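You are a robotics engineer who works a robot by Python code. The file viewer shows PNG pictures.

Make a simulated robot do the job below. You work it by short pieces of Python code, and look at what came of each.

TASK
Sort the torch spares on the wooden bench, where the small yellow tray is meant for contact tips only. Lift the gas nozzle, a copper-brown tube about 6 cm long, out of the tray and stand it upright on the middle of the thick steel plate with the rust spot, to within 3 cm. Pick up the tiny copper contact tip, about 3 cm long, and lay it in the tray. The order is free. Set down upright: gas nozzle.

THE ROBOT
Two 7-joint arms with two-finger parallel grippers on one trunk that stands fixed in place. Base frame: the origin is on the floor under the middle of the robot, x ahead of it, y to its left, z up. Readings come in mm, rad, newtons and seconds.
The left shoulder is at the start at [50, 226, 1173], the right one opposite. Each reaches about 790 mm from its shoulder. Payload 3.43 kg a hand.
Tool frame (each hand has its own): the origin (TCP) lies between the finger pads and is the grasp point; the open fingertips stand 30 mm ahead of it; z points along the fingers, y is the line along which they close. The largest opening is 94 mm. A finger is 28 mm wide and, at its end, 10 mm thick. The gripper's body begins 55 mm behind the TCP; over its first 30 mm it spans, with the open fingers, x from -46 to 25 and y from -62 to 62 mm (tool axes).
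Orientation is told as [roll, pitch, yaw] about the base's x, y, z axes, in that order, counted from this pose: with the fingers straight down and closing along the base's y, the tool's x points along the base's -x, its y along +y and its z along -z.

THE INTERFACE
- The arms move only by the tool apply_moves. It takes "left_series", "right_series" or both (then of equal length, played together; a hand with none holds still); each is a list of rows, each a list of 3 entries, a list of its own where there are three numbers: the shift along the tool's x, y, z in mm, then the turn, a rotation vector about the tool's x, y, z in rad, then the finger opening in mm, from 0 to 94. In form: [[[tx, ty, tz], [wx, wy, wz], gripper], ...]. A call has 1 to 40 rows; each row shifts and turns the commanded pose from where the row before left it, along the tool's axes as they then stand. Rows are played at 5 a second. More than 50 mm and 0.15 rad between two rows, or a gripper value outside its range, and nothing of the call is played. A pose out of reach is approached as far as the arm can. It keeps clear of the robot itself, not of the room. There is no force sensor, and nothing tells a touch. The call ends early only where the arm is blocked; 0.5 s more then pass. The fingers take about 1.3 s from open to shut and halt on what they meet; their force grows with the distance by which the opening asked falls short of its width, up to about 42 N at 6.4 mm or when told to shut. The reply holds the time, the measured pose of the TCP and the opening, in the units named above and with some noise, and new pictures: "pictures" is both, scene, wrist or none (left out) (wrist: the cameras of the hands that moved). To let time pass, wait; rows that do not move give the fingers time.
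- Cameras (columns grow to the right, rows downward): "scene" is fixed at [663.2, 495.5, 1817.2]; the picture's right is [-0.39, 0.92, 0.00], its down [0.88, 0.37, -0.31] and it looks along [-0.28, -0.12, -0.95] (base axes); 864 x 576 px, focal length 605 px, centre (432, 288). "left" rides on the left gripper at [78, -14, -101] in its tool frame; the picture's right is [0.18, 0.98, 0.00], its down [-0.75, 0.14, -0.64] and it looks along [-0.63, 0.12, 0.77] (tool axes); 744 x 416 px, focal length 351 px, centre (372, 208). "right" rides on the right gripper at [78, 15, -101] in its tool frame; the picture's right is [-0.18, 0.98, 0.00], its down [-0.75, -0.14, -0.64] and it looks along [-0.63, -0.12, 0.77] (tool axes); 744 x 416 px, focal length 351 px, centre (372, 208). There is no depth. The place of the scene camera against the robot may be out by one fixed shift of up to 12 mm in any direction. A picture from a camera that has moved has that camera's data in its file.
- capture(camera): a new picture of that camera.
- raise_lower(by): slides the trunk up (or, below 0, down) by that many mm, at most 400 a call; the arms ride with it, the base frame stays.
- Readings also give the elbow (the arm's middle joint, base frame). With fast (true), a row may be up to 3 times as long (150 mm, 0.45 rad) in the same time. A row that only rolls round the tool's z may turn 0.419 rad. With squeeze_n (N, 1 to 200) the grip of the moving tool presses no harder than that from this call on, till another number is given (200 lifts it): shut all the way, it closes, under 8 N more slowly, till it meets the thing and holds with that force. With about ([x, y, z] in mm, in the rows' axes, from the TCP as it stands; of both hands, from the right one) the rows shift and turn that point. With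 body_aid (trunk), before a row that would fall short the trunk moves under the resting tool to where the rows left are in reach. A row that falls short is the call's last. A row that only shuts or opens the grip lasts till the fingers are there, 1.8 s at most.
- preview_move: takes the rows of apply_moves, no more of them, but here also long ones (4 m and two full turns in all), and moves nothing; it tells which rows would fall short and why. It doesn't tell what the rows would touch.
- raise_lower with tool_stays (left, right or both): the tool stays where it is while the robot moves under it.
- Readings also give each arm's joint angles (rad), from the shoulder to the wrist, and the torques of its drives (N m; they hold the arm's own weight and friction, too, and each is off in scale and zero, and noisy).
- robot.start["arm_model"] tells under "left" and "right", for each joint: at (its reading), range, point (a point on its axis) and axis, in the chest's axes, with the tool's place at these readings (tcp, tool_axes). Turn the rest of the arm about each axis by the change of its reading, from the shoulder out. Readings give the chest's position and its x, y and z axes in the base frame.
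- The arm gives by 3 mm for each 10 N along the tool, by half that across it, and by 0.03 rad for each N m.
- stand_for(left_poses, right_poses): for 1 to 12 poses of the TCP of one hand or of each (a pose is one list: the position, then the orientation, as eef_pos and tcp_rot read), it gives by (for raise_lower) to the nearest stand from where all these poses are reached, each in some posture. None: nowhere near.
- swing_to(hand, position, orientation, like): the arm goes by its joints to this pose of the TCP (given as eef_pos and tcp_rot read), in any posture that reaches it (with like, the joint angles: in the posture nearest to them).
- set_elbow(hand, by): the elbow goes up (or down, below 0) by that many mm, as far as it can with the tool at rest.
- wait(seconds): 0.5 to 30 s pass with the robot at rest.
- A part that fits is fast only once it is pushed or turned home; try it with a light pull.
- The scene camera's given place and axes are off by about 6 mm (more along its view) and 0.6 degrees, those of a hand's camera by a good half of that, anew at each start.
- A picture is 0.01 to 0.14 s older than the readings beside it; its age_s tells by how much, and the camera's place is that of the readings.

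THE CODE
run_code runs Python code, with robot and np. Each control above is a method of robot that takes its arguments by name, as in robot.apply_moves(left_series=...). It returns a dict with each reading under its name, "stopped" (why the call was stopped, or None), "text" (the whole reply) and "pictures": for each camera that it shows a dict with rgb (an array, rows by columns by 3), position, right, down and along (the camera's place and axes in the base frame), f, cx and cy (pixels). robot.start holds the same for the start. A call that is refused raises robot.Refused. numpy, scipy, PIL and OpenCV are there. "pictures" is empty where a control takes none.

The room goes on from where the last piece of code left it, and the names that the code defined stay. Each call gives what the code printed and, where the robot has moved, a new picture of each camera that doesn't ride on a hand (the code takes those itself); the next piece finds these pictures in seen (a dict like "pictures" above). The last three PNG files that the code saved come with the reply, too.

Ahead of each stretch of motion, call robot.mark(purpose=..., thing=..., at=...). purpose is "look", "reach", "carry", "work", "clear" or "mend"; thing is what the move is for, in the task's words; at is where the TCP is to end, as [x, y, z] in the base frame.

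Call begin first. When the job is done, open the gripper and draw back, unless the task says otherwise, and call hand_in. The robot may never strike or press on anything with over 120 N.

Request:
begin()

```text
The code runs in /workdir/runs/start0.
clock: 0.0
left_eef_pos: [247.0, 326.5, 1140.0]
left_tcp_rot: [0.0, -0.002, 0.002]
left_opening: 94.1
left_joint angles: [0.45, 2.124, -0.021, 2.332, 2.253, -1.546, 0.62]
left_joint torques: [2.02, 6.7, 2.77, -4.55, 0.07, 0.07, 0.05]
left_elbow: [-0.4, 484.3, 1323.5]
right_eef_pos: [409.2, 20.5, 1144.7]
right_tcp_rot: [0.0, 0.0, 0.002]
right_opening: 94.1
right_joint angles: [1.836, 0.169, -1.368, 1.508, -1.318, 1.826, -1.745]
right_joint torques: [12.2, 1.04, 6.13, -0.36, 0.1, -0.01, 0.01]
right_elbow: [341.9, -255.5, 1261.1]
trunk travel left (down, up): [-200.0, 67.0]
chest position: [0.8, 0.4, 1172.4]
chest axes: [[1.0, 0.0002, 0.0], [-0.0002, 1.0, 0.0], [0.0, 0.0, 1.0]]
at 0 s; pictures: scene
```

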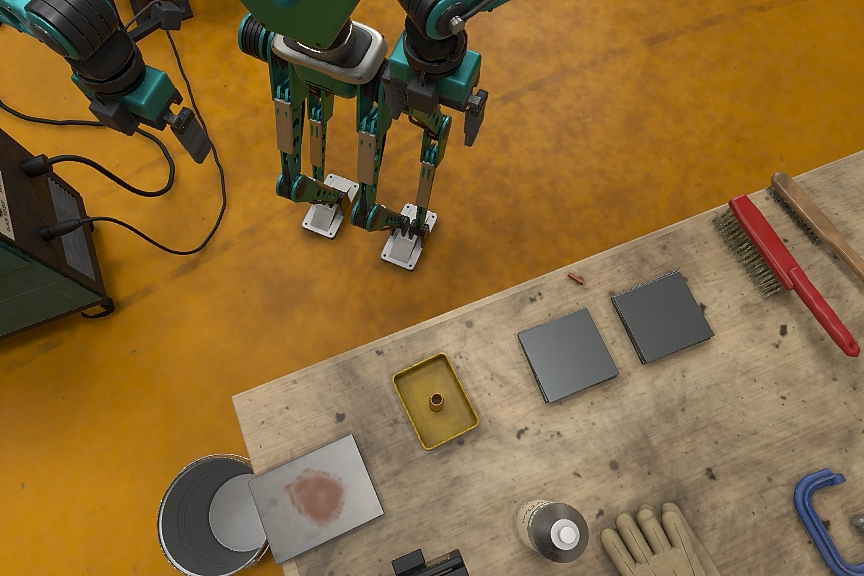

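```python
from PIL import Image
import json
print(robot.start.keys())
for k,v in robot.start.items():
    if k not in('pictures','text'): print(k,v)
P={}
for c in ['scene','left','right']:
    r=robot.capture(camera=c)
    p=r['pictures'][c]; P[c]=p
    print(c,{k:v for k,v in p.items() if k!='rgb'})
Image.fromarray(P['left']['rgb']).save('l.png');Image.fromarray(P['right']['rgb']).save('r.png')
im=Image.fromarray(P['scene']['rgb']).crop((220,240,660,576)).resize((1320,1008),Image.LANCZOS);im.save('s.png')
```

```text
dict_keys(['stopped', 'text', 'clock', 'left_eef_pos', 'left_tcp_rot', 'left_opening', 'left_joint angles', 'left_joint torques', 'left_elbow', 'right_eef_pos', 'right_tcp_rot', 'right_opening', 'right_joint angles', 'right_joint torques', 'right_elbow', 'trunk travel left (down, up)', 'chest position', 'chest axes', 'pictures', 'arm_model'])
stopped None
clock 0.0
left_eef_pos [247.0, 326.5, 1140.0]
left_tcp_rot [0.0, -0.002, 0.002]
left_opening 94.1
left_joint angles [0.45, 2.124, -0.021, 2.332, 2.253, -1.546, 0.62]
left_joint torques [2.02, 6.7, 2.77, -4.55, 0.07, 0.07, 0.05]
left_elbow [-0.4, 484.3, 1323.5]
right_eef_pos [409.2, 20.5, 1144.7]
right_tcp_rot [0.0, 0.0, 0.002]
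right_opening 94.1
right_joint angles [1.836, 0.169, -1.368, 1.508, -1.318, 1.826, -1.745]
right_joint torques [12.2, 1.04, 6.13, -0.36, 0.1, -0.01, 0.01]
right_elbow [341.9, -255.5, 1261.1]
trunk travel left (down, up) [-200.0, 67.0]
chest position [0.8, 0.4, 1172.4]
chest axes [[1.0, 0.0002, 0.0], [-0.0002, 1.0, 0.0], [0.0, 0.0, 1.0]]
arm_model {'left': {'at': [0.44995, 2.12389, -0.02147, 2.33228, 2.25287, -1.54549, 0.61959], 'range': [[-1.15192, 2.96706], [-0.40143, 2.56563], [-2.56563, 2.56563], [0.03491, 2.51327], [-2.86234, 2.86234], [-2.00713, 2.00713], [-3.00197, 3.00197]], 'point': [[50.0, 161.2, 0.0], [50.0, 225.6, 0.0], [29.2, 303.2, 43.1], [-1.2, 484.4, 152.1], [84.7, 442.4, 162.5], [247.6, 326.6, 157.7], [247.7, 326.6, 102.7]], 'axis': [[0.0, -1.0, 0.0], [0.9005, 0.0, 0.4348], [0.2284, -0.8509, -0.473], [0.3505, 0.5252, -0.7755], [-0.815, 0.5789, 0.0237], [-0.5791, -0.8152, -0.0009], [-0.0018, 0.0002, 1.0]], 'slides': [False, False, False, False, False, False, False], 'tcp': [248.0, 326.6, -32.3], 'tool_axes': [[-1.0, -0.0019, -0.0018], [-0.0019, 1.0, -0.0002], [0.0018, -0.0002, -1.0]]}, 'right': {'at': [1.83609, 0.17, -1.36851, 1.50779, -1.3172, 1.82596, -1.74515], 'range': [[-1.15192, 2.96706], [-0.40143, 2.56563], [-2.56563, 2.56563], [0.03491, 2.51327], [-2.86234, 2.86234], [-2.00713, 2.00713], [-3.00197, 3.00197]], 'point': [[50.0, -161.2, 0.0], [50.0, -225.6, 0.0], [136.7, -241.0, 23.6], [341.1, -257.7, 83.3], [375.6, -172.6, 111.9], [409.0, 17.9, 162.5], [409.0, 17.9, 107.5]], 'axis': [[0.0, -1.0, 0.0], [0.2622, 0.0, -0.965], [0.9511, -0.1691, 0.2584], [-0.2896, -0.1981, 0.9364], [0.1668, 0.9529, 0.2532], [-0.985, 0.1725, -0.0003], [0.0004, 0.0007, -1.0]], 'slides': [False, False, False, False, False, False, False], 'tcp': [409.1, 18.0, -27.5], 'tool_axes':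 [[-1.0, -0.0009, -0.0004], [-0.0009, 1.0, 0.0007], [0.0004, 0.0007, -1.0]]}}
scene {'position': array([ 663.2,  495.5, 1817.2]), 'right': array([-0.3862,  0.9224,  0.    ]), 'down': array([ 0.8778,  0.3675, -0.3074]), 'along': array([-0.2836, -0.1187, -0.9516]), 'f': 604.9, 'cx': 432.0, 'cy': 288.0, 'age_s': 0.101}
left {'position': array([ 170.2,  311.3, 1242. ]), 'right': array([-1.876e-01,  9.822e-01,  6.000e-04]), 'down': array([0.752 , 0.1433, 0.6435]), 'along': array([ 0.6319,  0.1211, -0.7656]), 'f': 351.0, 'cx': 372.0, 'cy': 208.0, 'age_s': 0.022}
right {'position': array([ 333.5,   33.3, 1246.1]), 'right': array([0.1831, 0.9831, 0.0019]), 'down': array([ 0.753 , -0.1415,  0.6426]), 'along': array([ 0.6321, -0.1162, -0.7661]), 'f': 351.0, 'cx': 372.0, 'cy': 208.0, 'age_s': 0.037}
at 0 s; pictures: l.png, r.png, s.png
```

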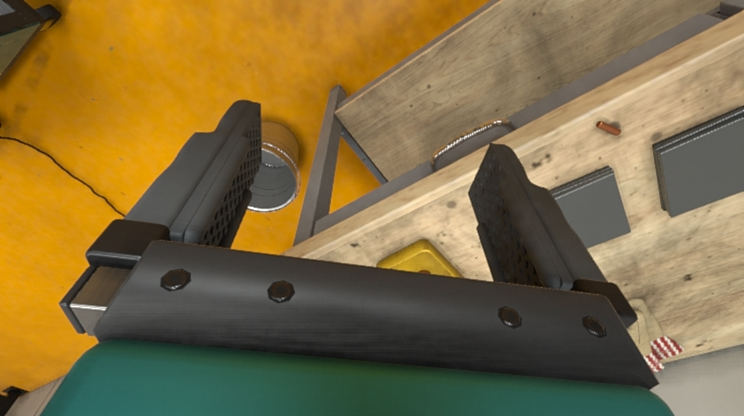

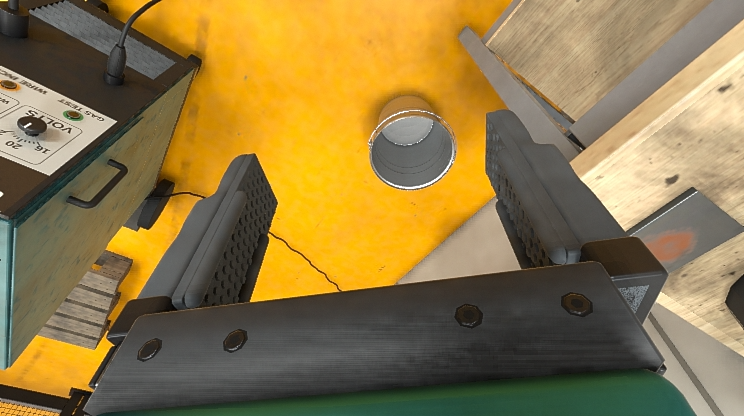

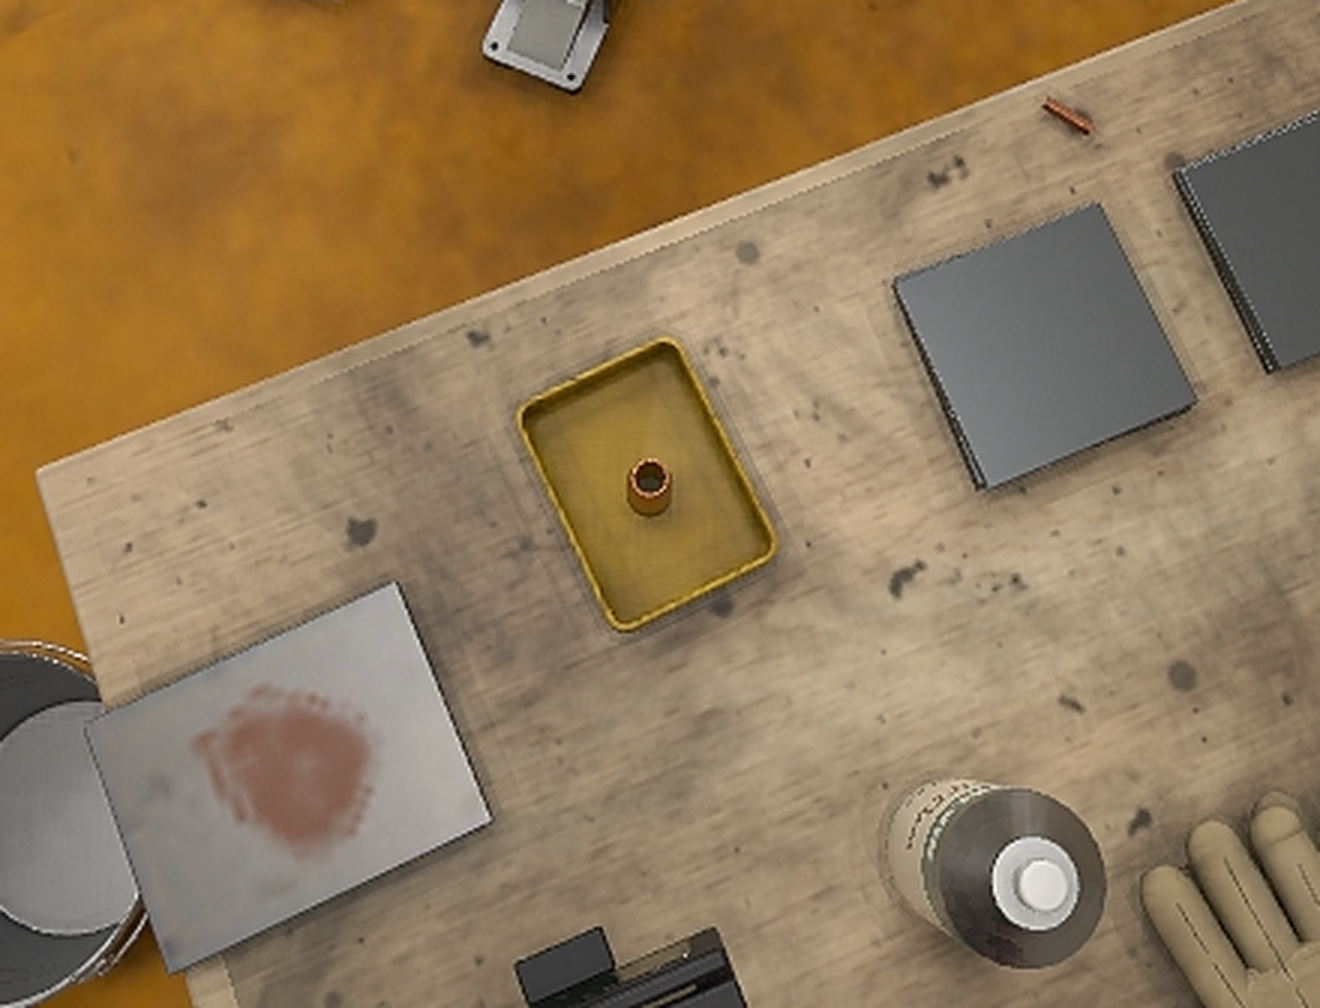

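```python
def crop(p,box,s,name):
    im=Image.fromarray(p['rgb']).crop(box); im=im.resize((im.width*s,im.height*s),Image.BICUBIC); im.save(name)
crop(P['left'],(520,80,744,260),6,'l.png')
crop(P['right'],(560,130,744,310),6,'r.png')
crop(P['scene'],(500,250,730,420),6,'s.png')
```

```text
at 0 s; pictures: l.png, r.png, s.png
```

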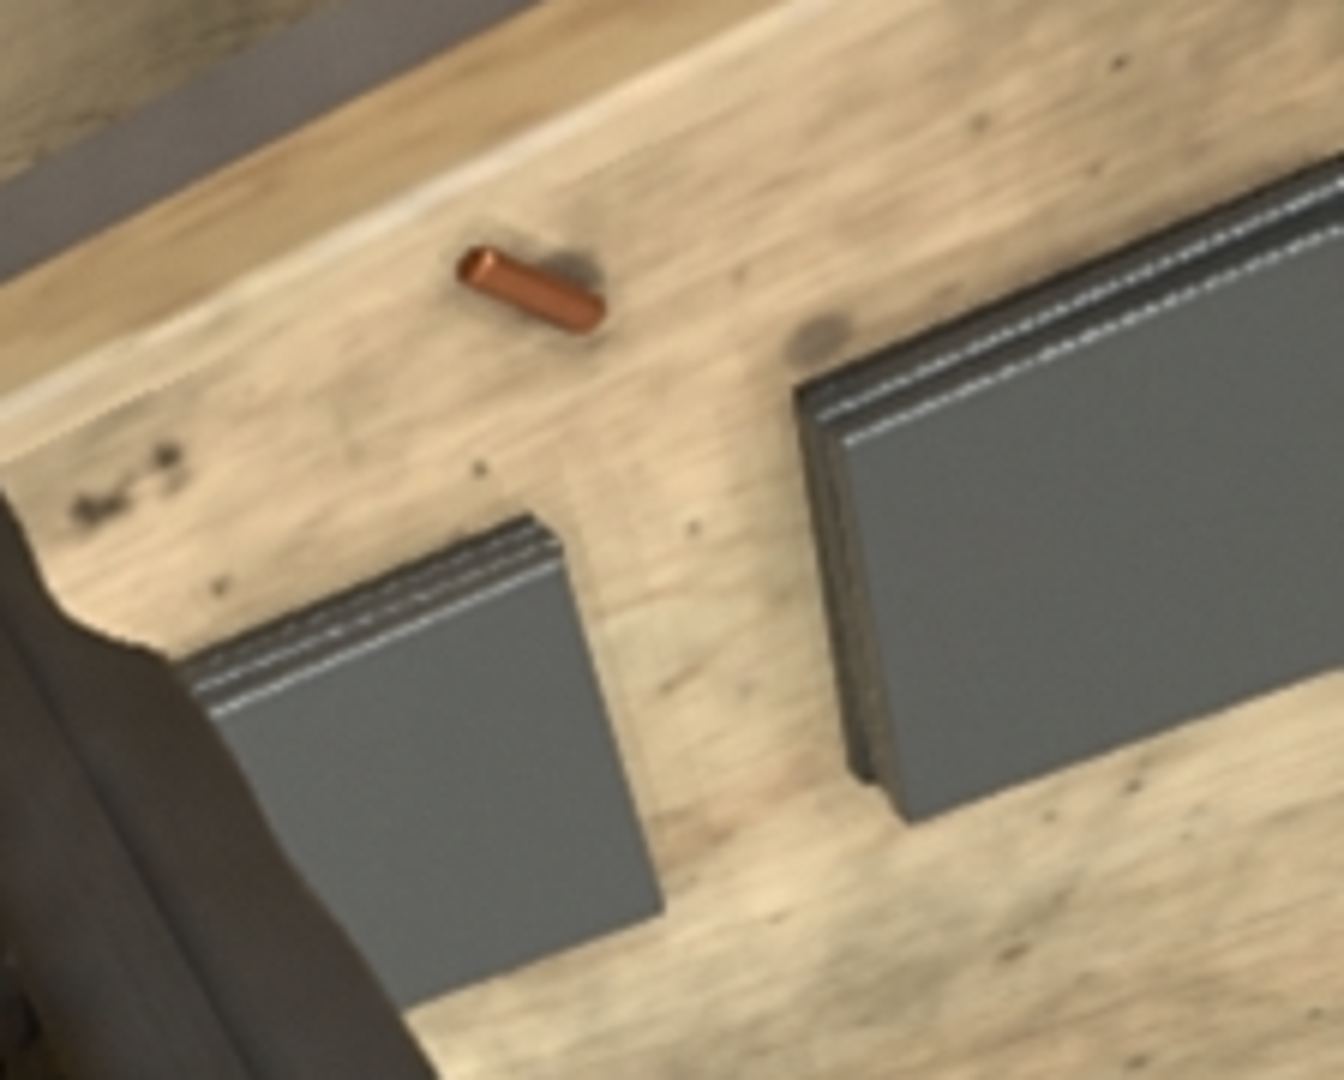

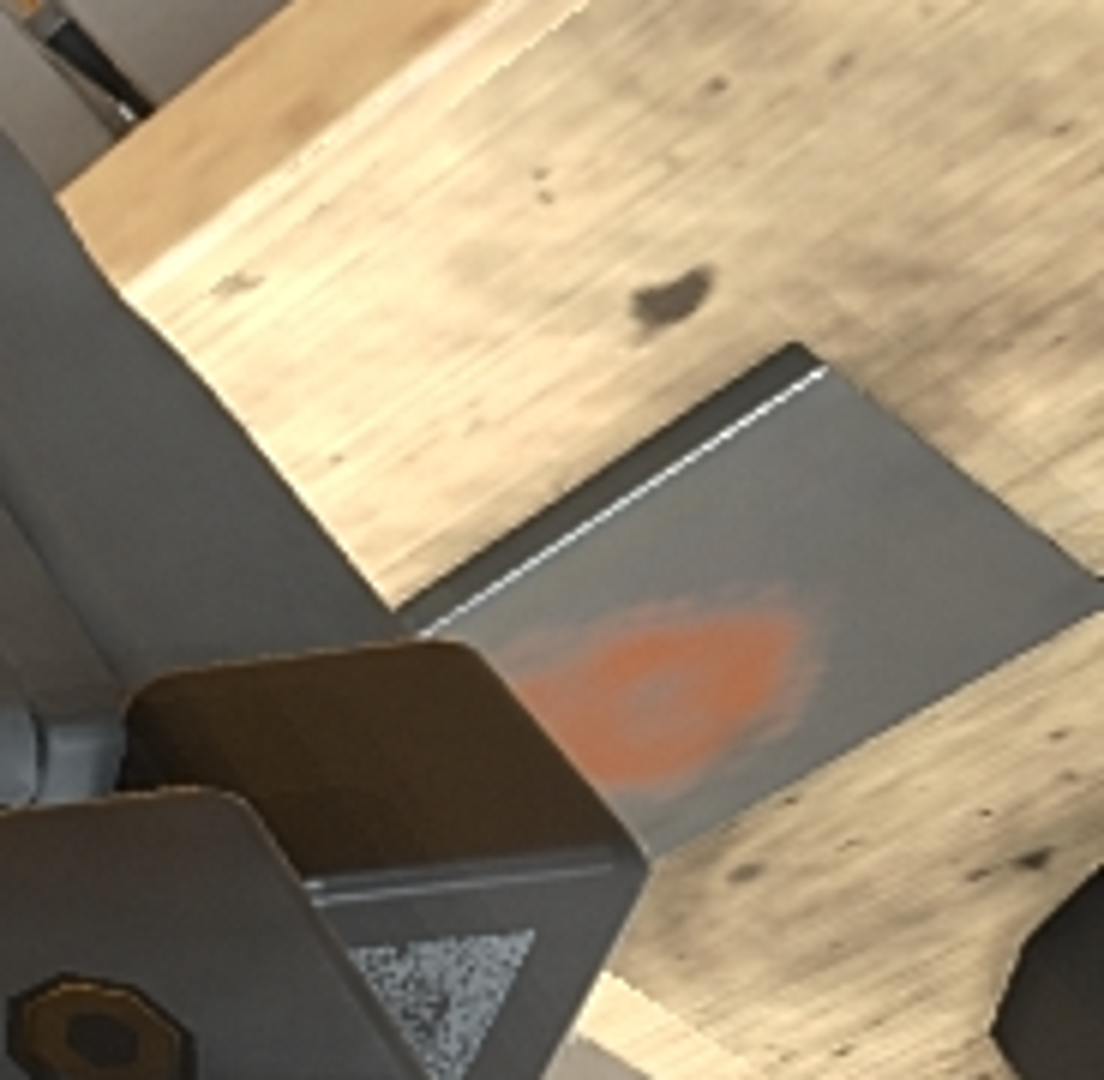

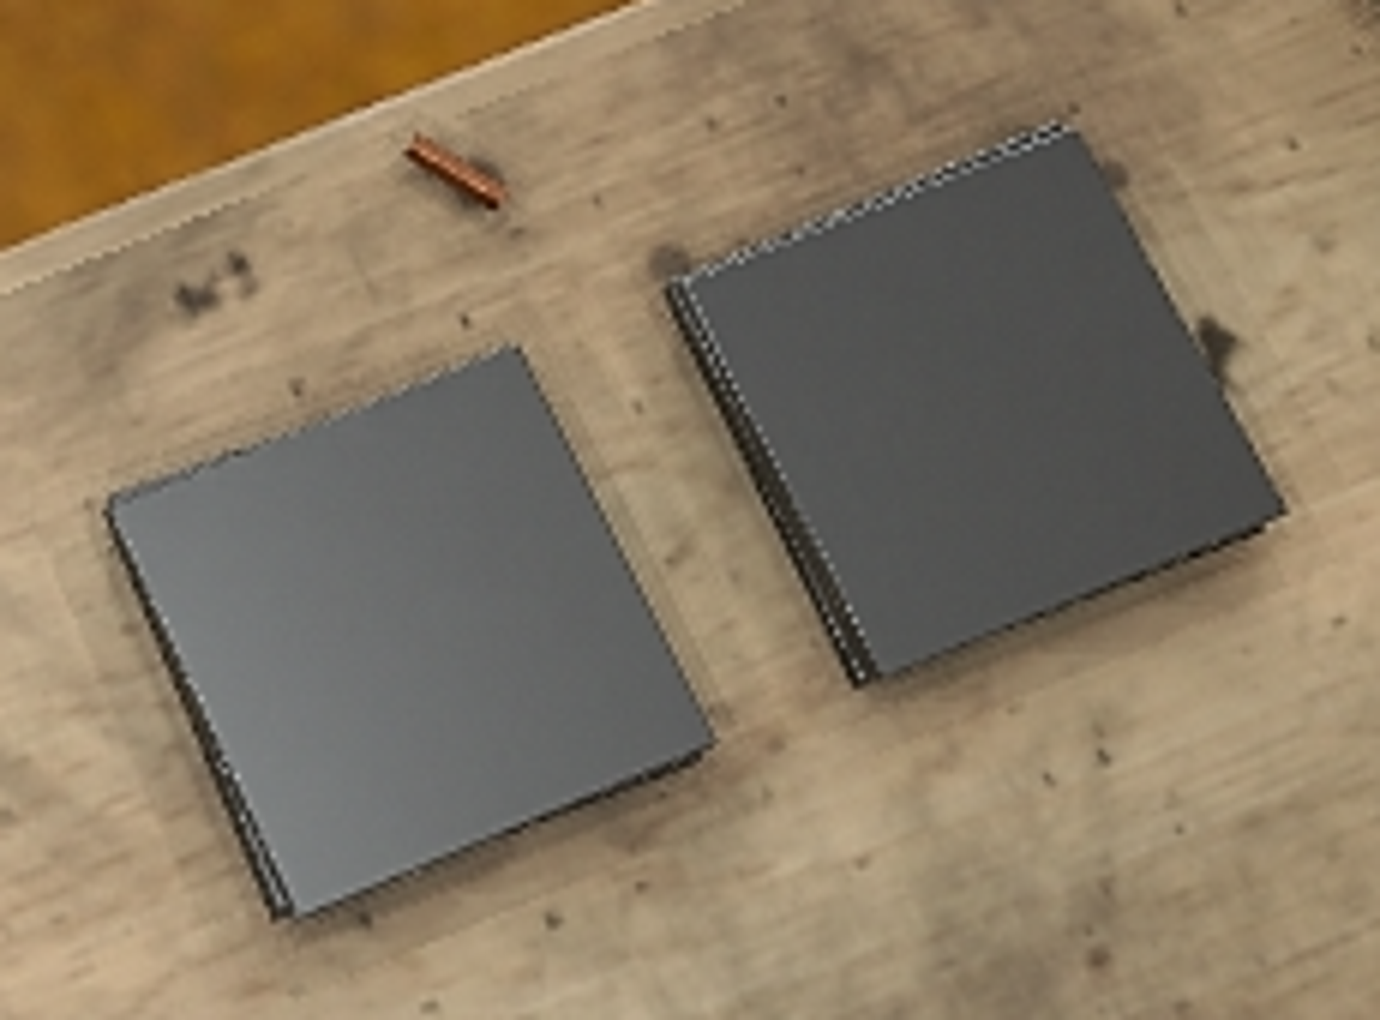

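```python
def ray(p,u,v):
    d=np.array(p['along'])+np.array(p['right'])*(u-p['cx'])/p['f']+np.array(p['down'])*(v-p['cy'])/p['f']
    return np.array(p['position'],float),d/np.linalg.norm(d)
def tri(*obs):
    A=np.zeros((3,3));b=np.zeros(3);R=[]
    for p,u,v in obs:
        o,d=ray(p,u,v);M=np.eye(3)-np.outer(d,d);A+=M;b+=M@o;R.append((o,M))
    X=np.linalg.solve(A,b)
    return X.round(1),[round(float(np.linalg.norm(M@(X-o))),1) for o,M in R]
def onz(p,u,v,z):
    o,d=ray(p,u,v);return o+d*(z-o[2])/d[2]
def proj(p,X):
    q=np.array(X)-p['position'];z=q@p['along']
    return np.array([p['cx']+p['f']*(q@p['right'])/z,p['cy']+p['f']*(q@p['down'])/z])
S,L,Rr=P['scene'],P['left'],P['right']
def c(p,x0,y0,s,u,v): return (p,x0+u/s,y0+v/s)
pairs={'tip':((532,290),(457,172)),'s1':((168,457),(238,265)),'s2':((95,510),(195,298)),'s3':((480,468),(465,320)),'s4':((220,586),(296,387)),'s5':((693,527),(638,406)),'s6':((1118,63),(781,101)),'s7':((1133,786),(1104,756)),
'pl1':((662,910),(716,742)),'pl1b':((563,563),(517,346)),'pl2':((848,442),(692,283)),'pl2b':((912,826),(878,678))}
for k,(a,b) in pairs.items(): print(k,tri(c(L,520,80,6,*a),c(S,500,250,6,*b)))
pr={'spot':((672,298),(360,531)),'corner':((826,370),(397,582)),'c2':((1110,595),(492,820))}
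for k,(a,b) in pr.items(): print(k,tri(c(Rr,560,130,6,*a),c(S,220,240,3,*b)))
crop(S,(380,340,500,460),9,'s.png')
crop(L,(360,220,480,300),9,'l.png')
```

```text
tip (array([291.4, 586. , 910.2]), [1.3, 1.3])
s1 (array([336.1, 542.2, 907.2]), [0.3, 0.3])
s2 (array([349.2, 534.6, 907.4]), [0.6, 0.6])
s3 (array([327.6, 601.6, 906.3]), [0.9, 0.9])
s4 (array([361.4, 567.2, 906.5]), [0.3, 0.3])
s5 (array([332.2, 650.5, 905.3]), [1.2, 1.2])
s6 (array([238. , 659.5, 905.7]), [2.1, 2.1])
s7 (array([373.8, 787.1, 903.7]), [1.3, 1.3])
pl1 (array([412.4, 692.3, 920.5]), [0.7, 0.7])
pl1b (array([335.2, 614.2, 923.1]), [0.9, 0.9])
pl2 (array([302.5, 649.7, 922.1]), [2.3, 2.3])
pl2b (array([381.3, 725. , 921.5]), [0.1, 0.1])
spot (array([630.3, 334.3, 912.5]), [0.8, 0.8])
corner (array([646. , 362.3, 921.3]), [1.4, 1.4])
c2 (array([726.2, 448.7, 919. ]), [0.8, 0.8])
at 0 s; pictures: s.png, l.png
```

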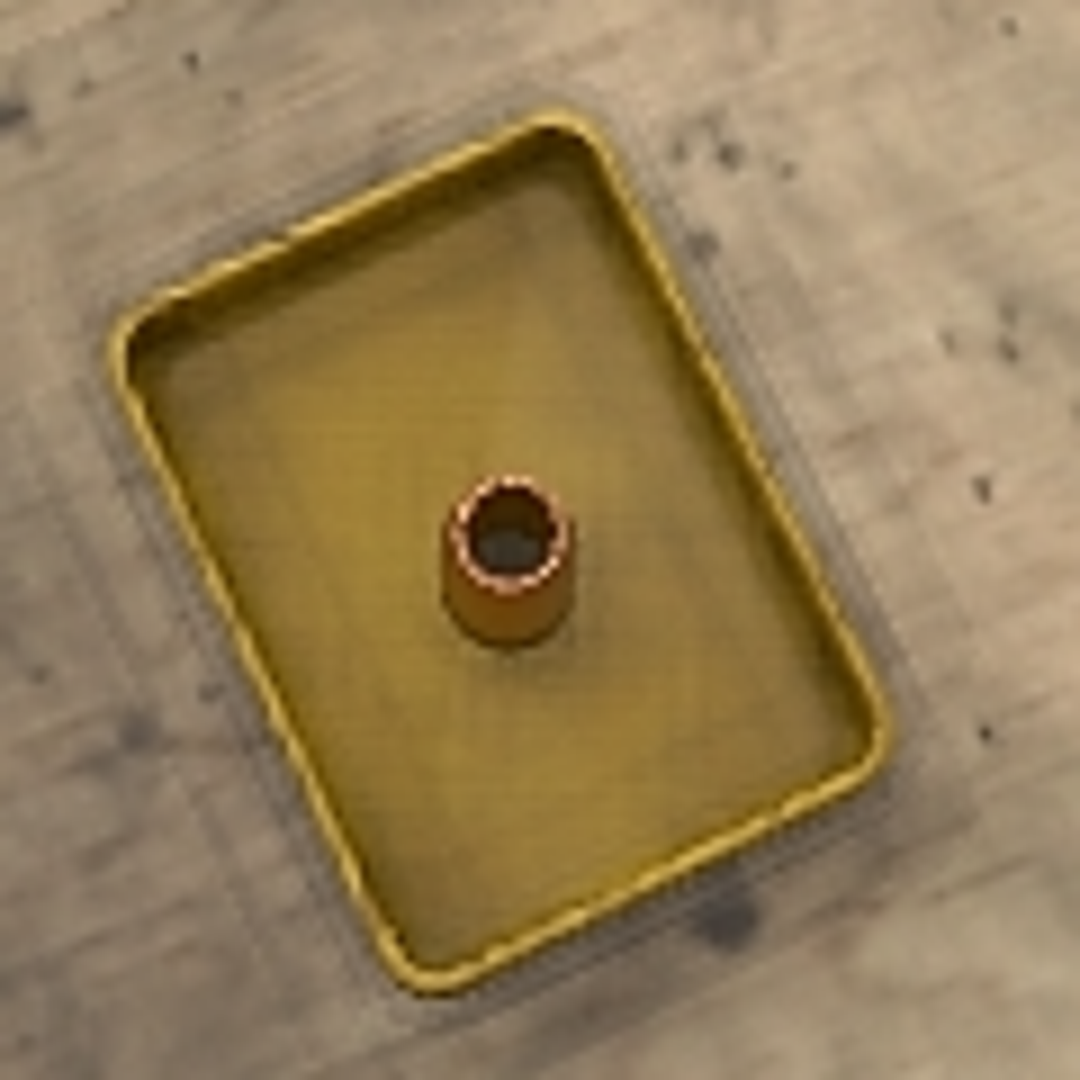

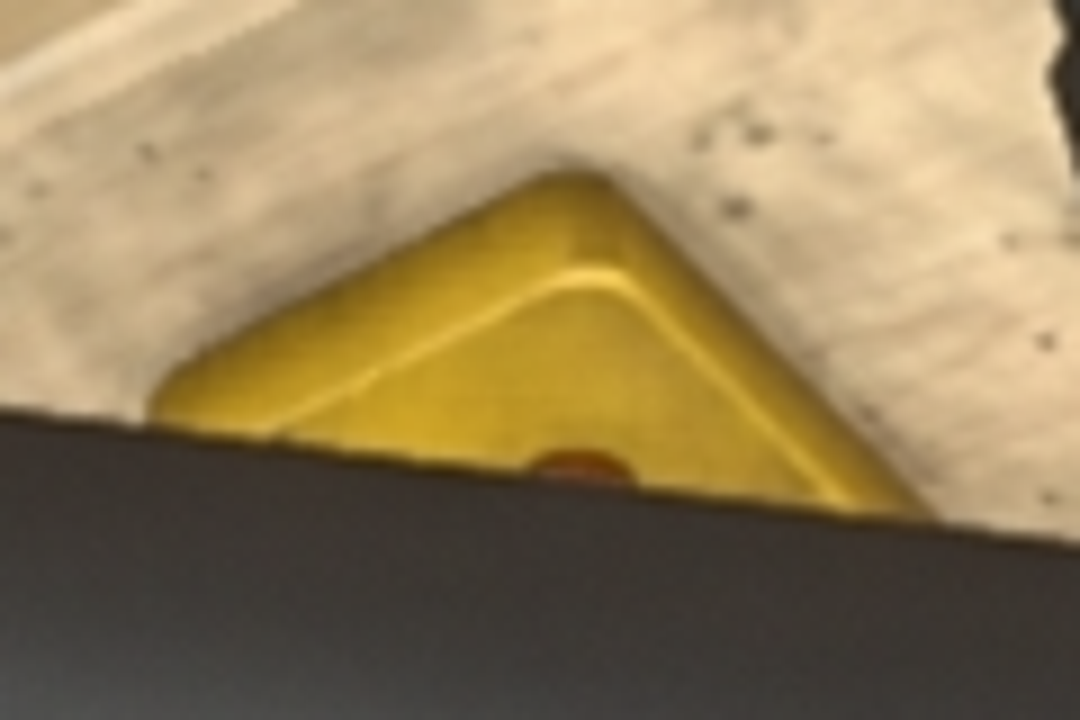

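```python
print('tray corner',tri(c(L,360,220,9,595,275),c(S,380,340,9,565,120)))
print('spot',tri(c(L,360,220,9,760,133),c(S,380,340,9,728,153)),tri(c(L,360,220,9,1046,341),c(S,380,340,9,982,488)),tri(c(L,360,220,9,148,152),c(S,380,340,9,191,61)))
print('noz top',onz(*c(S,380,340,9,511,535),970),'base',onz(*c(S,380,340,9,509,580),910))
for uv in [(565,105),(105,335),(420,1005),(900,755)]: print('tray',onz(*c(S,380,340,9,*uv),932).round(1))
pc=[onz(*c(S,220,240,3,*uv),920) for uv in [(397,582),(492,820),(170,972),(85,724)]]
print(np.round(pc,1),np.mean(pc,0))
t1=onz(*c(S,500,250,6,412,145),910);t2=onz(*c(S,500,250,6,502,199),910);print('tip',t1,t2,np.linalg.norm(t2-t1),np.degrees(np.arctan2(*(t2-t1)[1::-1])))
for uv in [(233,397),(864,151),(282,565)]: print('edge',onz(S,*uv,907).round(1))
print('can',onz(S,566,534,1100),onz(S,540,527,907),'clamp',onz(S,420,555,950))
Image.fromarray(S['rgb']).resize((1728,1152),Image.LANCZOS).save('s.png')
```

```text
tray corner (array([486.1, 441. , 929.8]), [2.0, 2.0])
spot (array([476. , 466.8, 905.9]), [1.7, 1.7]) (array([512.1, 526.5, 905.1]), [1.3, 1.3]) (array([496.7, 377.4, 906.4]), [2.5, 2.5])
noz top [558.22546667 458.77327008 970.        ] base [557.71316811 458.69336839 910.        ]
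tray [485.  438.3 932. ]
tray [549.2 383.6 932. ]
tray [626.7 472.1 932. ]
tray [561.7 527.6 932. ]
[[644.9 363.  920. ]
 [725.5 449.2 920. ]
 [840.8 341.1 920. ]
 [760.8 255.1 920. ]] [743.00766304 352.10727001 920.        ]
tip [287.73696314 573.579682   910.        ] [292.87581938 600.29206249 910.        ] 27.202189514863907 79.11062576242382
edge [664.7 173.8 907. ]
edge [-119.3  966.9  907. ]
edge [841.6 346.2 907. ]
can [ 655.09278616  652.10723708 1100.        ] [658.34108612 657.67236467 907.        ] clamp [752.14502593 515.61041881 950.        ]
at 0 s; pictures: s.png
```

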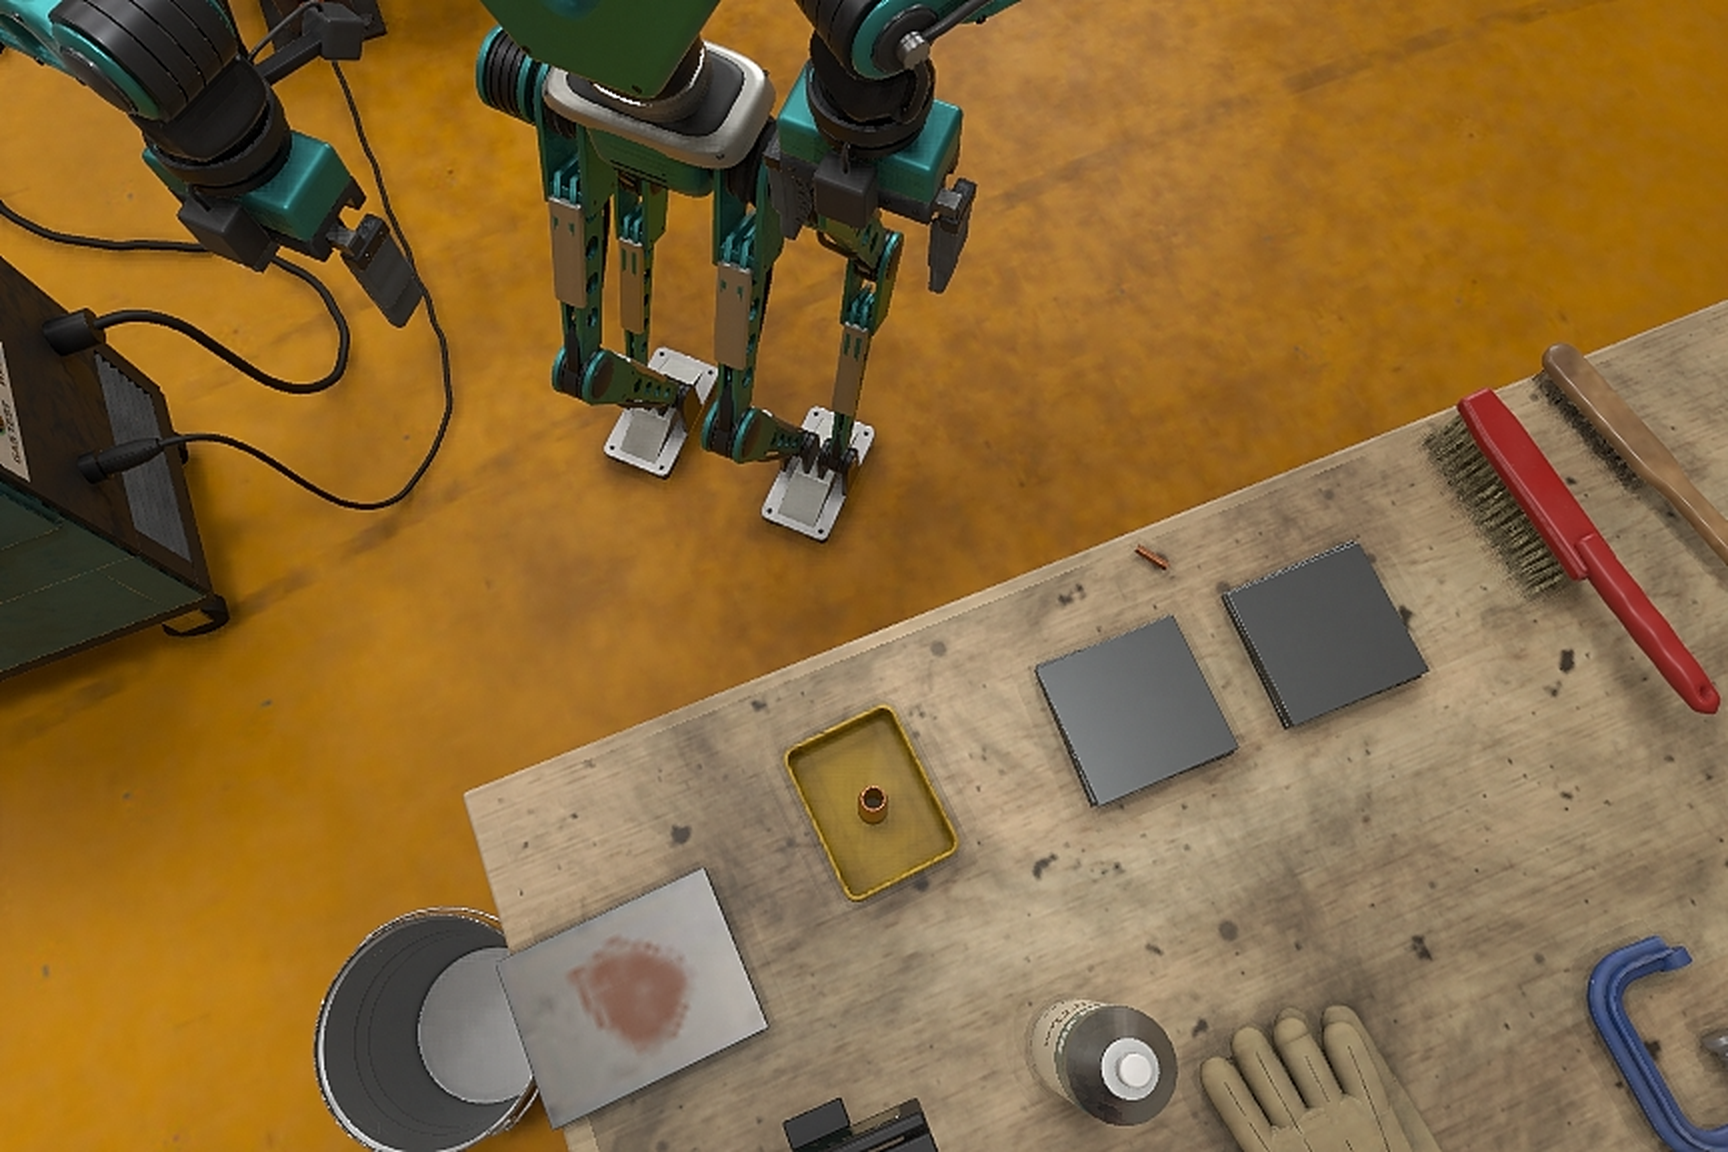

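```python
from scipy.spatial.transform import Rotation as Ro, Slerp
R0=np.diag([-1.,1,-1])
def Rm(rpy): return Ro.from_euler('xyz',rpy).as_matrix()@R0
def Ry(tilt,yaw): return Rm([0,-np.radians(tilt),np.radians(yaw)])
state={'r':robot.start}
def cur():
    r=state['r']; return np.array(r['left_eef_pos'],float),Rm(r['left_tcp_rot'])
def rows_of(poses,start=None):
    p,R=start or cur(); out=[]
    for q,Q,g in poses:
        out.append([(R.T@(np.array(q)-p)).tolist(),Ro.from_matrix(R.T@Q).as_rotvec().tolist(),float(g)]); p,R=np.array(q,float),Q
    return out
def hv(yaw): return np.array([np.cos(np.radians(yaw)),np.sin(np.radians(yaw)),0])
up=np.array([0,0,1.])
N=np.array([558,459,950.]);PL=np.array([743,352,961.])
for tilt in (40,45,50):
    poses=[(N-65*hv(38)+45*up,Ry(tilt,38),50),(N-8*hv(38),Ry(tilt,38),44),(N-8*hv(38)+60*up,Ry(tilt,38),20),(PL-8*hv(12)+40*up,Ry(tilt,12),20),(PL-8*hv(12),Ry(tilt,12),20),(PL-60*hv(12)+70*up,Ry(tilt,12),50),([290,587,1020],Ry(0,79),30),([290,587,938],Ry(0,79),30),([290,587,1000],Ry(0,79),30),([555,455,1000],Ry(0,49),30),([555,455,942],Ry(0,49),30)]
    r=robot.preview_move(left_series=rows_of(poses)); print(tilt,r['text'])
```

```text
40 left hand would fall short: row 4, 5, 6, 11 (row 4: joint 1, 2 at its end (1 is at the shoulder); short by 65.0 mm and 0.14 rad; another posture of the arm reaches the last pose; with body_aid the robot looks for a place from which the rows are in reach)
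45 left hand would fall short: row 4, 5, 6, 11 (row 4: joint 1, 2 at its end (1 is at the shoulder); short by 59.0 mm and 0.122 rad; another posture of the arm reaches the last pose; with body_aid the robot looks for a place from which the rows are in reach)
50 left hand would fall short: row 4, 5, 6, 11 (row 4: joint 1, 2 at its end (1 is at the shoulder); short by 54.0 mm and 0.105 rad; another posture of the arm reaches the last pose; with body_aid the robot looks for a place from which the rows are in reach)
at 0 s; pictures: scene
```

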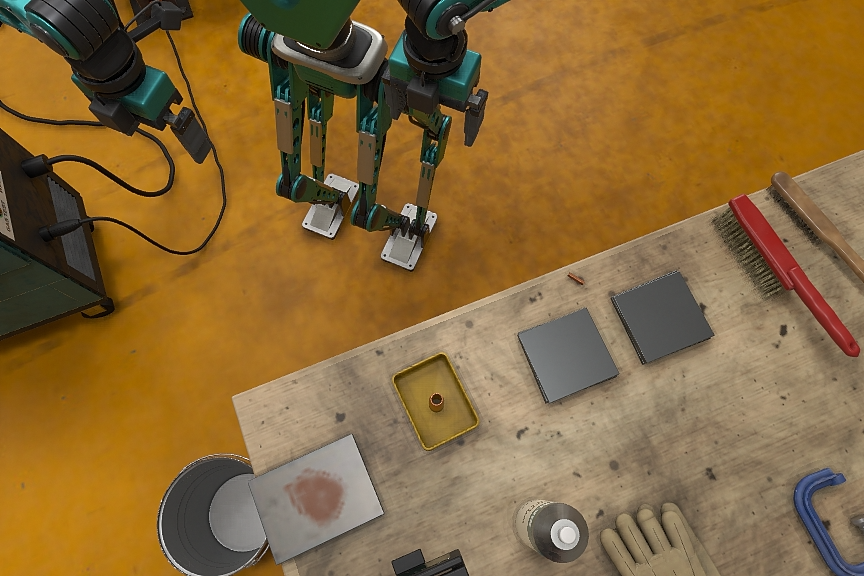

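```python
from scipy.optimize import least_squares
M=robot.start['arm_model']['left'];q0=np.array(M['at']);rng=np.array(M['range']);PT=np.array(M['point']);AX=np.array(M['axis']);AX=AX/np.linalg.norm(AX,axis=1)[:,None]
CH=np.array(robot.start['chest position'])
def fk(q,ch=CH):
    R=np.eye(3);t=np.zeros(3);pts=[]
    for i in range(7):
        pts.append(R@PT[i]+t+ch)
        Ri=Ro.from_rotvec(AX[i]*(q[i]-q0[i])).as_matrix()
        t=t+R@(PT[i]-Ri@PT[i]);R=R@Ri
    return R@np.array(M['tcp'])+t+ch,R@np.array(M['tool_axes']).T,np.array(pts)
def ik(p,R,qi,elz=None,ch=CH):
    def f(q):
        a,B,pts=fk(q,ch)
        e=[*(a-p),*(200*Ro.from_matrix(B@R.T).as_rotvec()),*(0.3*(q-qi))]
        if elz is not None: e.append(0.2*(pts[3][2]-elz))
        return e
    s=least_squares(f,np.clip(qi,rng[:,0]+.03,rng[:,1]-.03),bounds=(rng[:,0]+.02,rng[:,1]-.02))
    return s.x,np.linalg.norm(s.fun[:6])
np.set_printoptions(precision=2,suppress=True,linewidth=160)
pre=N-70*hv(35)+55*up;Rp=Ry(45,35)
rs=np.random.default_rng(0);sols=[]
for elz in (1100,1170,1240,1300):
    got=[]
    for k in range(25):
        q,e=ik(pre,Rp,rs.uniform(rng[:,0],rng[:,1]),elz)
        if e<1 and abs(fk(q)[2][3][2]-elz)<25 and not any(np.abs(q-g).max()<.4 for g in got): got.append(q)
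    for q in got:
        path=[fk(q0+(q-q0)*s) for s in np.linspace(0,1,21)]
        T=np.array([a[0] for a in path]);d=(pre-T[0]);d/=np.linalg.norm(d)
        dev=np.linalg.norm(np.cross(T-T[0],d),axis=1).max()
        print(elz,q,'elbow',fk(q)[2][3].round(),'dq',np.abs(q-q0).max().round(2),'dev',dev.round(),'minz',T[:,2].min().round())
        sols.append(q)
```

```text
1100 [ 0.82  1.21 -0.79  1.98  0.62 -1.47  1.25] elbow [ 149.  505. 1100.] dq 1.63 dev 50.0 minz 1005.0
1100 [ 0.82  1.21 -0.79  1.98 -2.52  1.47 -1.89] elbow [ 149.  505. 1100.] dq 4.77 dev 242.0 minz 1000.0
1170 [ 1.57  1.3  -1.68  1.98 -2.4   1.31 -1.69] elbow [ 153.  513. 1170.] dq 4.65 dev 215.0 minz 992.0
1170 [ 1.57  1.3  -1.68  1.98  0.74 -1.31  1.45] elbow [ 153.  513. 1170.] dq 1.66 dev 59.0 minz 1002.0
1240 [ 2.23  1.17 -2.48  1.98 -2.31  1.13 -1.5 ] elbow [ 164.  501. 1240.] dq 4.56 dev 186.0 minz 980.0
1240 [ 2.23  1.17 -2.48  1.98  0.84 -1.13  1.64] elbow [ 164.  501. 1240.] dq 2.46 dev 55.0 minz 982.0
1240 [-0.91  1.97  0.66  1.98  0.84 -1.13  1.64] elbow [ 164.  501. 1240.] dq 1.42 dev 24.0 minz 1005.0
1300 [-0.69  2.19  0.3   1.98 -2.25  0.94 -1.31] elbow [ 180.  471. 1300.] dq 4.5 dev 229.0 minz 999.0
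1300 [ 2.15 -0.38  2.37  1.98 -0.81 -0.49 -1.57] elbow [ 300.  126. 1316.] dq 3.06 dev 463.0 minz 1000.0
at 0 s; pictures: none, as the robot has not moved
```

```python
ql,e=ik(pre,Rp,np.array([1.1,1.26,-1.12,1.98,0.66,-1.41,1.32]));print(ql,e,fk(ql)[2][3])
q=ql
for p_,R_ in [(N,Ry(45,35)),(N+50*up,Ry(45,35)),((N+PL)/2+50*up,Ry(45,24)),(PL+30*up-8*hv(12),Ry(45,12)),(PL-8*hv(12),Ry(45,12))]:
    q,e=ik(p_,R_,q);print(q,round(e,2),fk(q)[2][3].round())
robot.mark(purpose='reach',thing='gas nozzle',at=[552,455,950])
r=robot.swing_to(hand='left',position=pre.tolist(),orientation=[0,-np.pi/4,np.radians(35)],like=ql.tolist());state['r']=r
print(r['text'])
L1=robot.capture(camera='left')['pictures']['left']
print({k:v for k,v in L1.items() if k!='rgb'})
crop(L1,(0,0,744,416),2,'l.png')
```

```text
[ 1.09  1.27 -1.12  1.98  0.68 -1.4   1.34] 1.8355464882976078e-05 [ 149.52  510.98 1130.28]
[ 1.04  1.15 -1.16  1.65  0.62 -1.18  1.25] 0.0 [ 177.  495. 1108.]
[ 1.13  1.17 -1.12  1.68  0.69 -1.27  1.18] 0.0 [ 177.  498. 1122.]
[ 1.24  0.88 -1.15  1.34  0.73 -1.16  0.92] 0.0 [ 251.  448. 1113.]
[ 1.32  0.55 -1.15  0.83  0.84 -0.93  0.55] 0.0 [ 313.  369. 1114.]
[ 1.28  0.53 -1.16  0.8   0.82 -0.87  0.56] 0.0 [ 312.  365. 1101.]
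clock: 2.6
left_eef_pos: [500.7, 417.9, 1004.7]
left_tcp_rot: [-0.003, -0.786, 0.616]
left_opening: 94.1
left_joint angles: [1.049, 1.262, -1.077, 1.979, 0.672, -1.41, 1.332]
left_joint torques: [6.35, 5.07, 4.77, 1.45, -0.38, 0.39, 0.05]
left_elbow: [148.5, 509.8, 1129.0]
right_eef_pos: [409.1, 20.5, 1144.7]
right_tcp_rot: [0.0, 0.0, 0.002]
right_opening: 94.1
right_joint angles: [1.841, 0.171, -1.377, 1.508, -1.312, 1.819, -1.747]
right_joint torques: [11.77, 1.79, 5.9, -0.4, 0.14, -0.07, -0.01]
right_elbow: [340.5, -256.0, 1258.1]
trunk travel left (down, up): [-200.0, 67.0]
chest position: [0.7, 0.3, 1172.9]
chest axes: [[1.0, -0.0001, 0.0001], [0.0001, 1.0, 0.0001], [-0.0001, -0.0001, 1.0]]
{'position': array([ 405.4,  334.6, 1022. ]), 'right': array([-0.67,  0.73, -0.13]), 'down': array([-0.02,  0.16,  0.99]), 'along': array([ 0.74,  0.67, -0.1 ]), 'f': 351.0, 'cx': 372.0, 'cy': 208.0, 'age_s': 0.028}
at 3 s; pictures: scene, l.png
```

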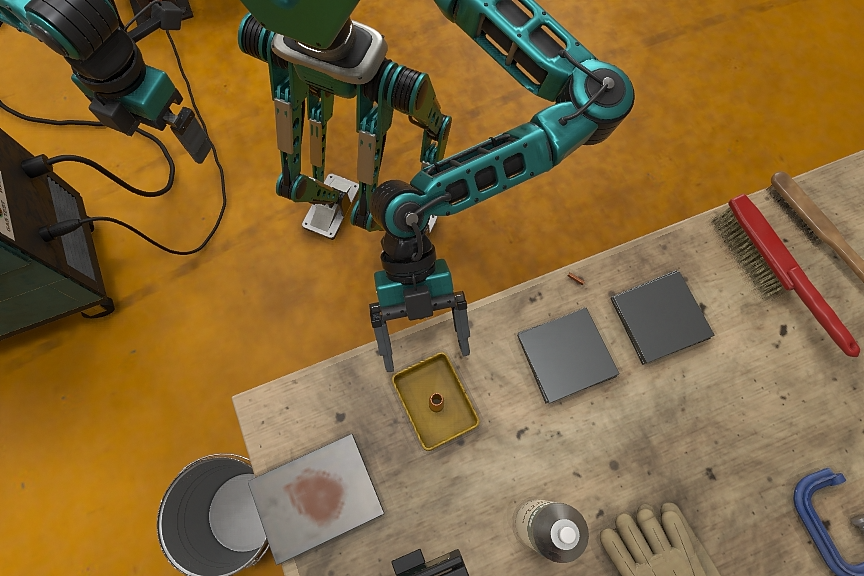

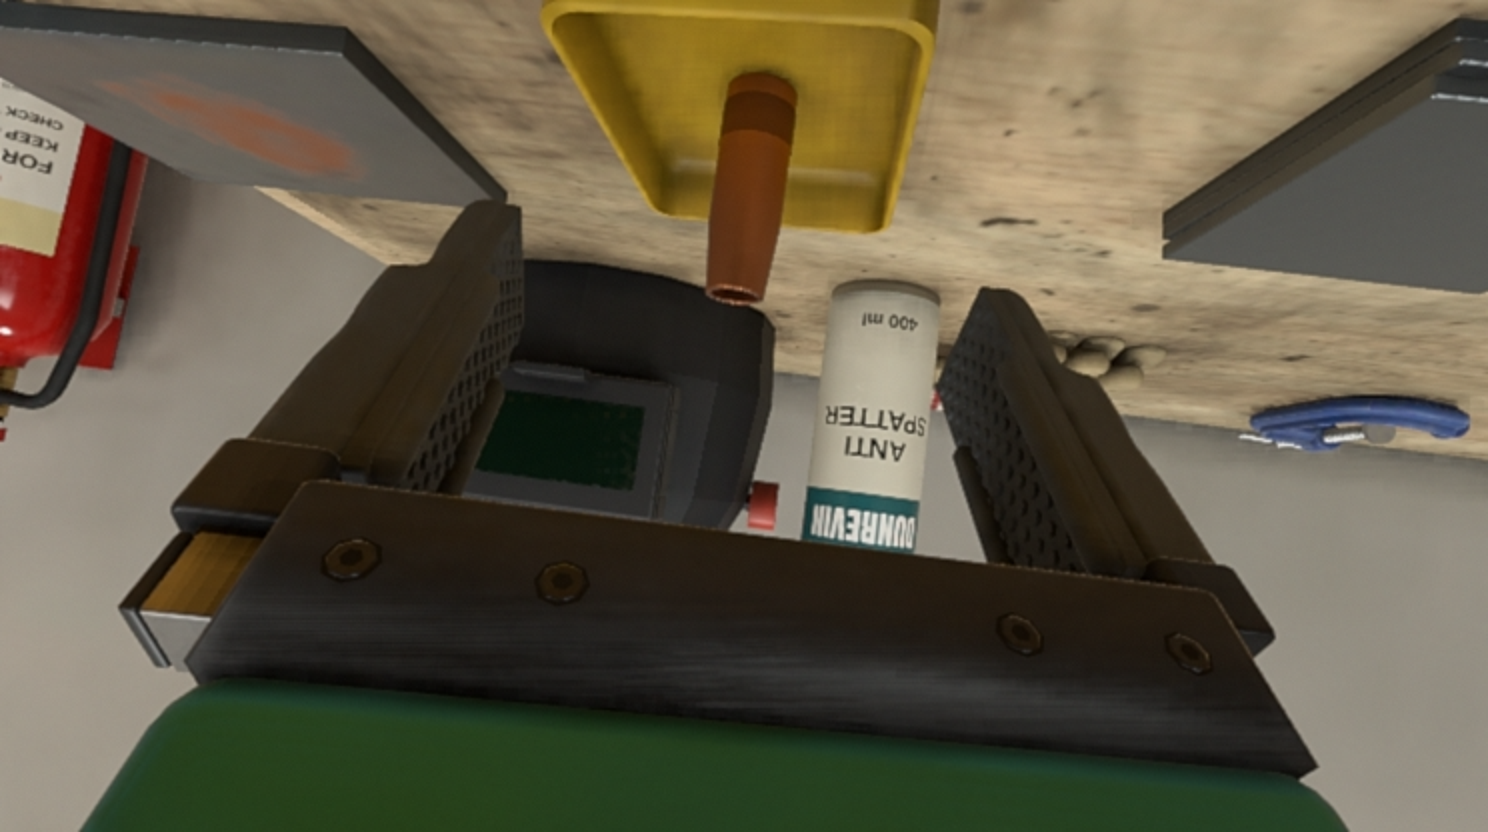

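```python
S1=seen['scene']
crop(L1,(240,0,560,190),5,'l.png')
crop(S1,(360,280,560,460),7,'s.png')
crop(L1,(0,0,280,150),5,'r.png')
```

```text
at 3 s; pictures: l.png, s.png, r.png
```

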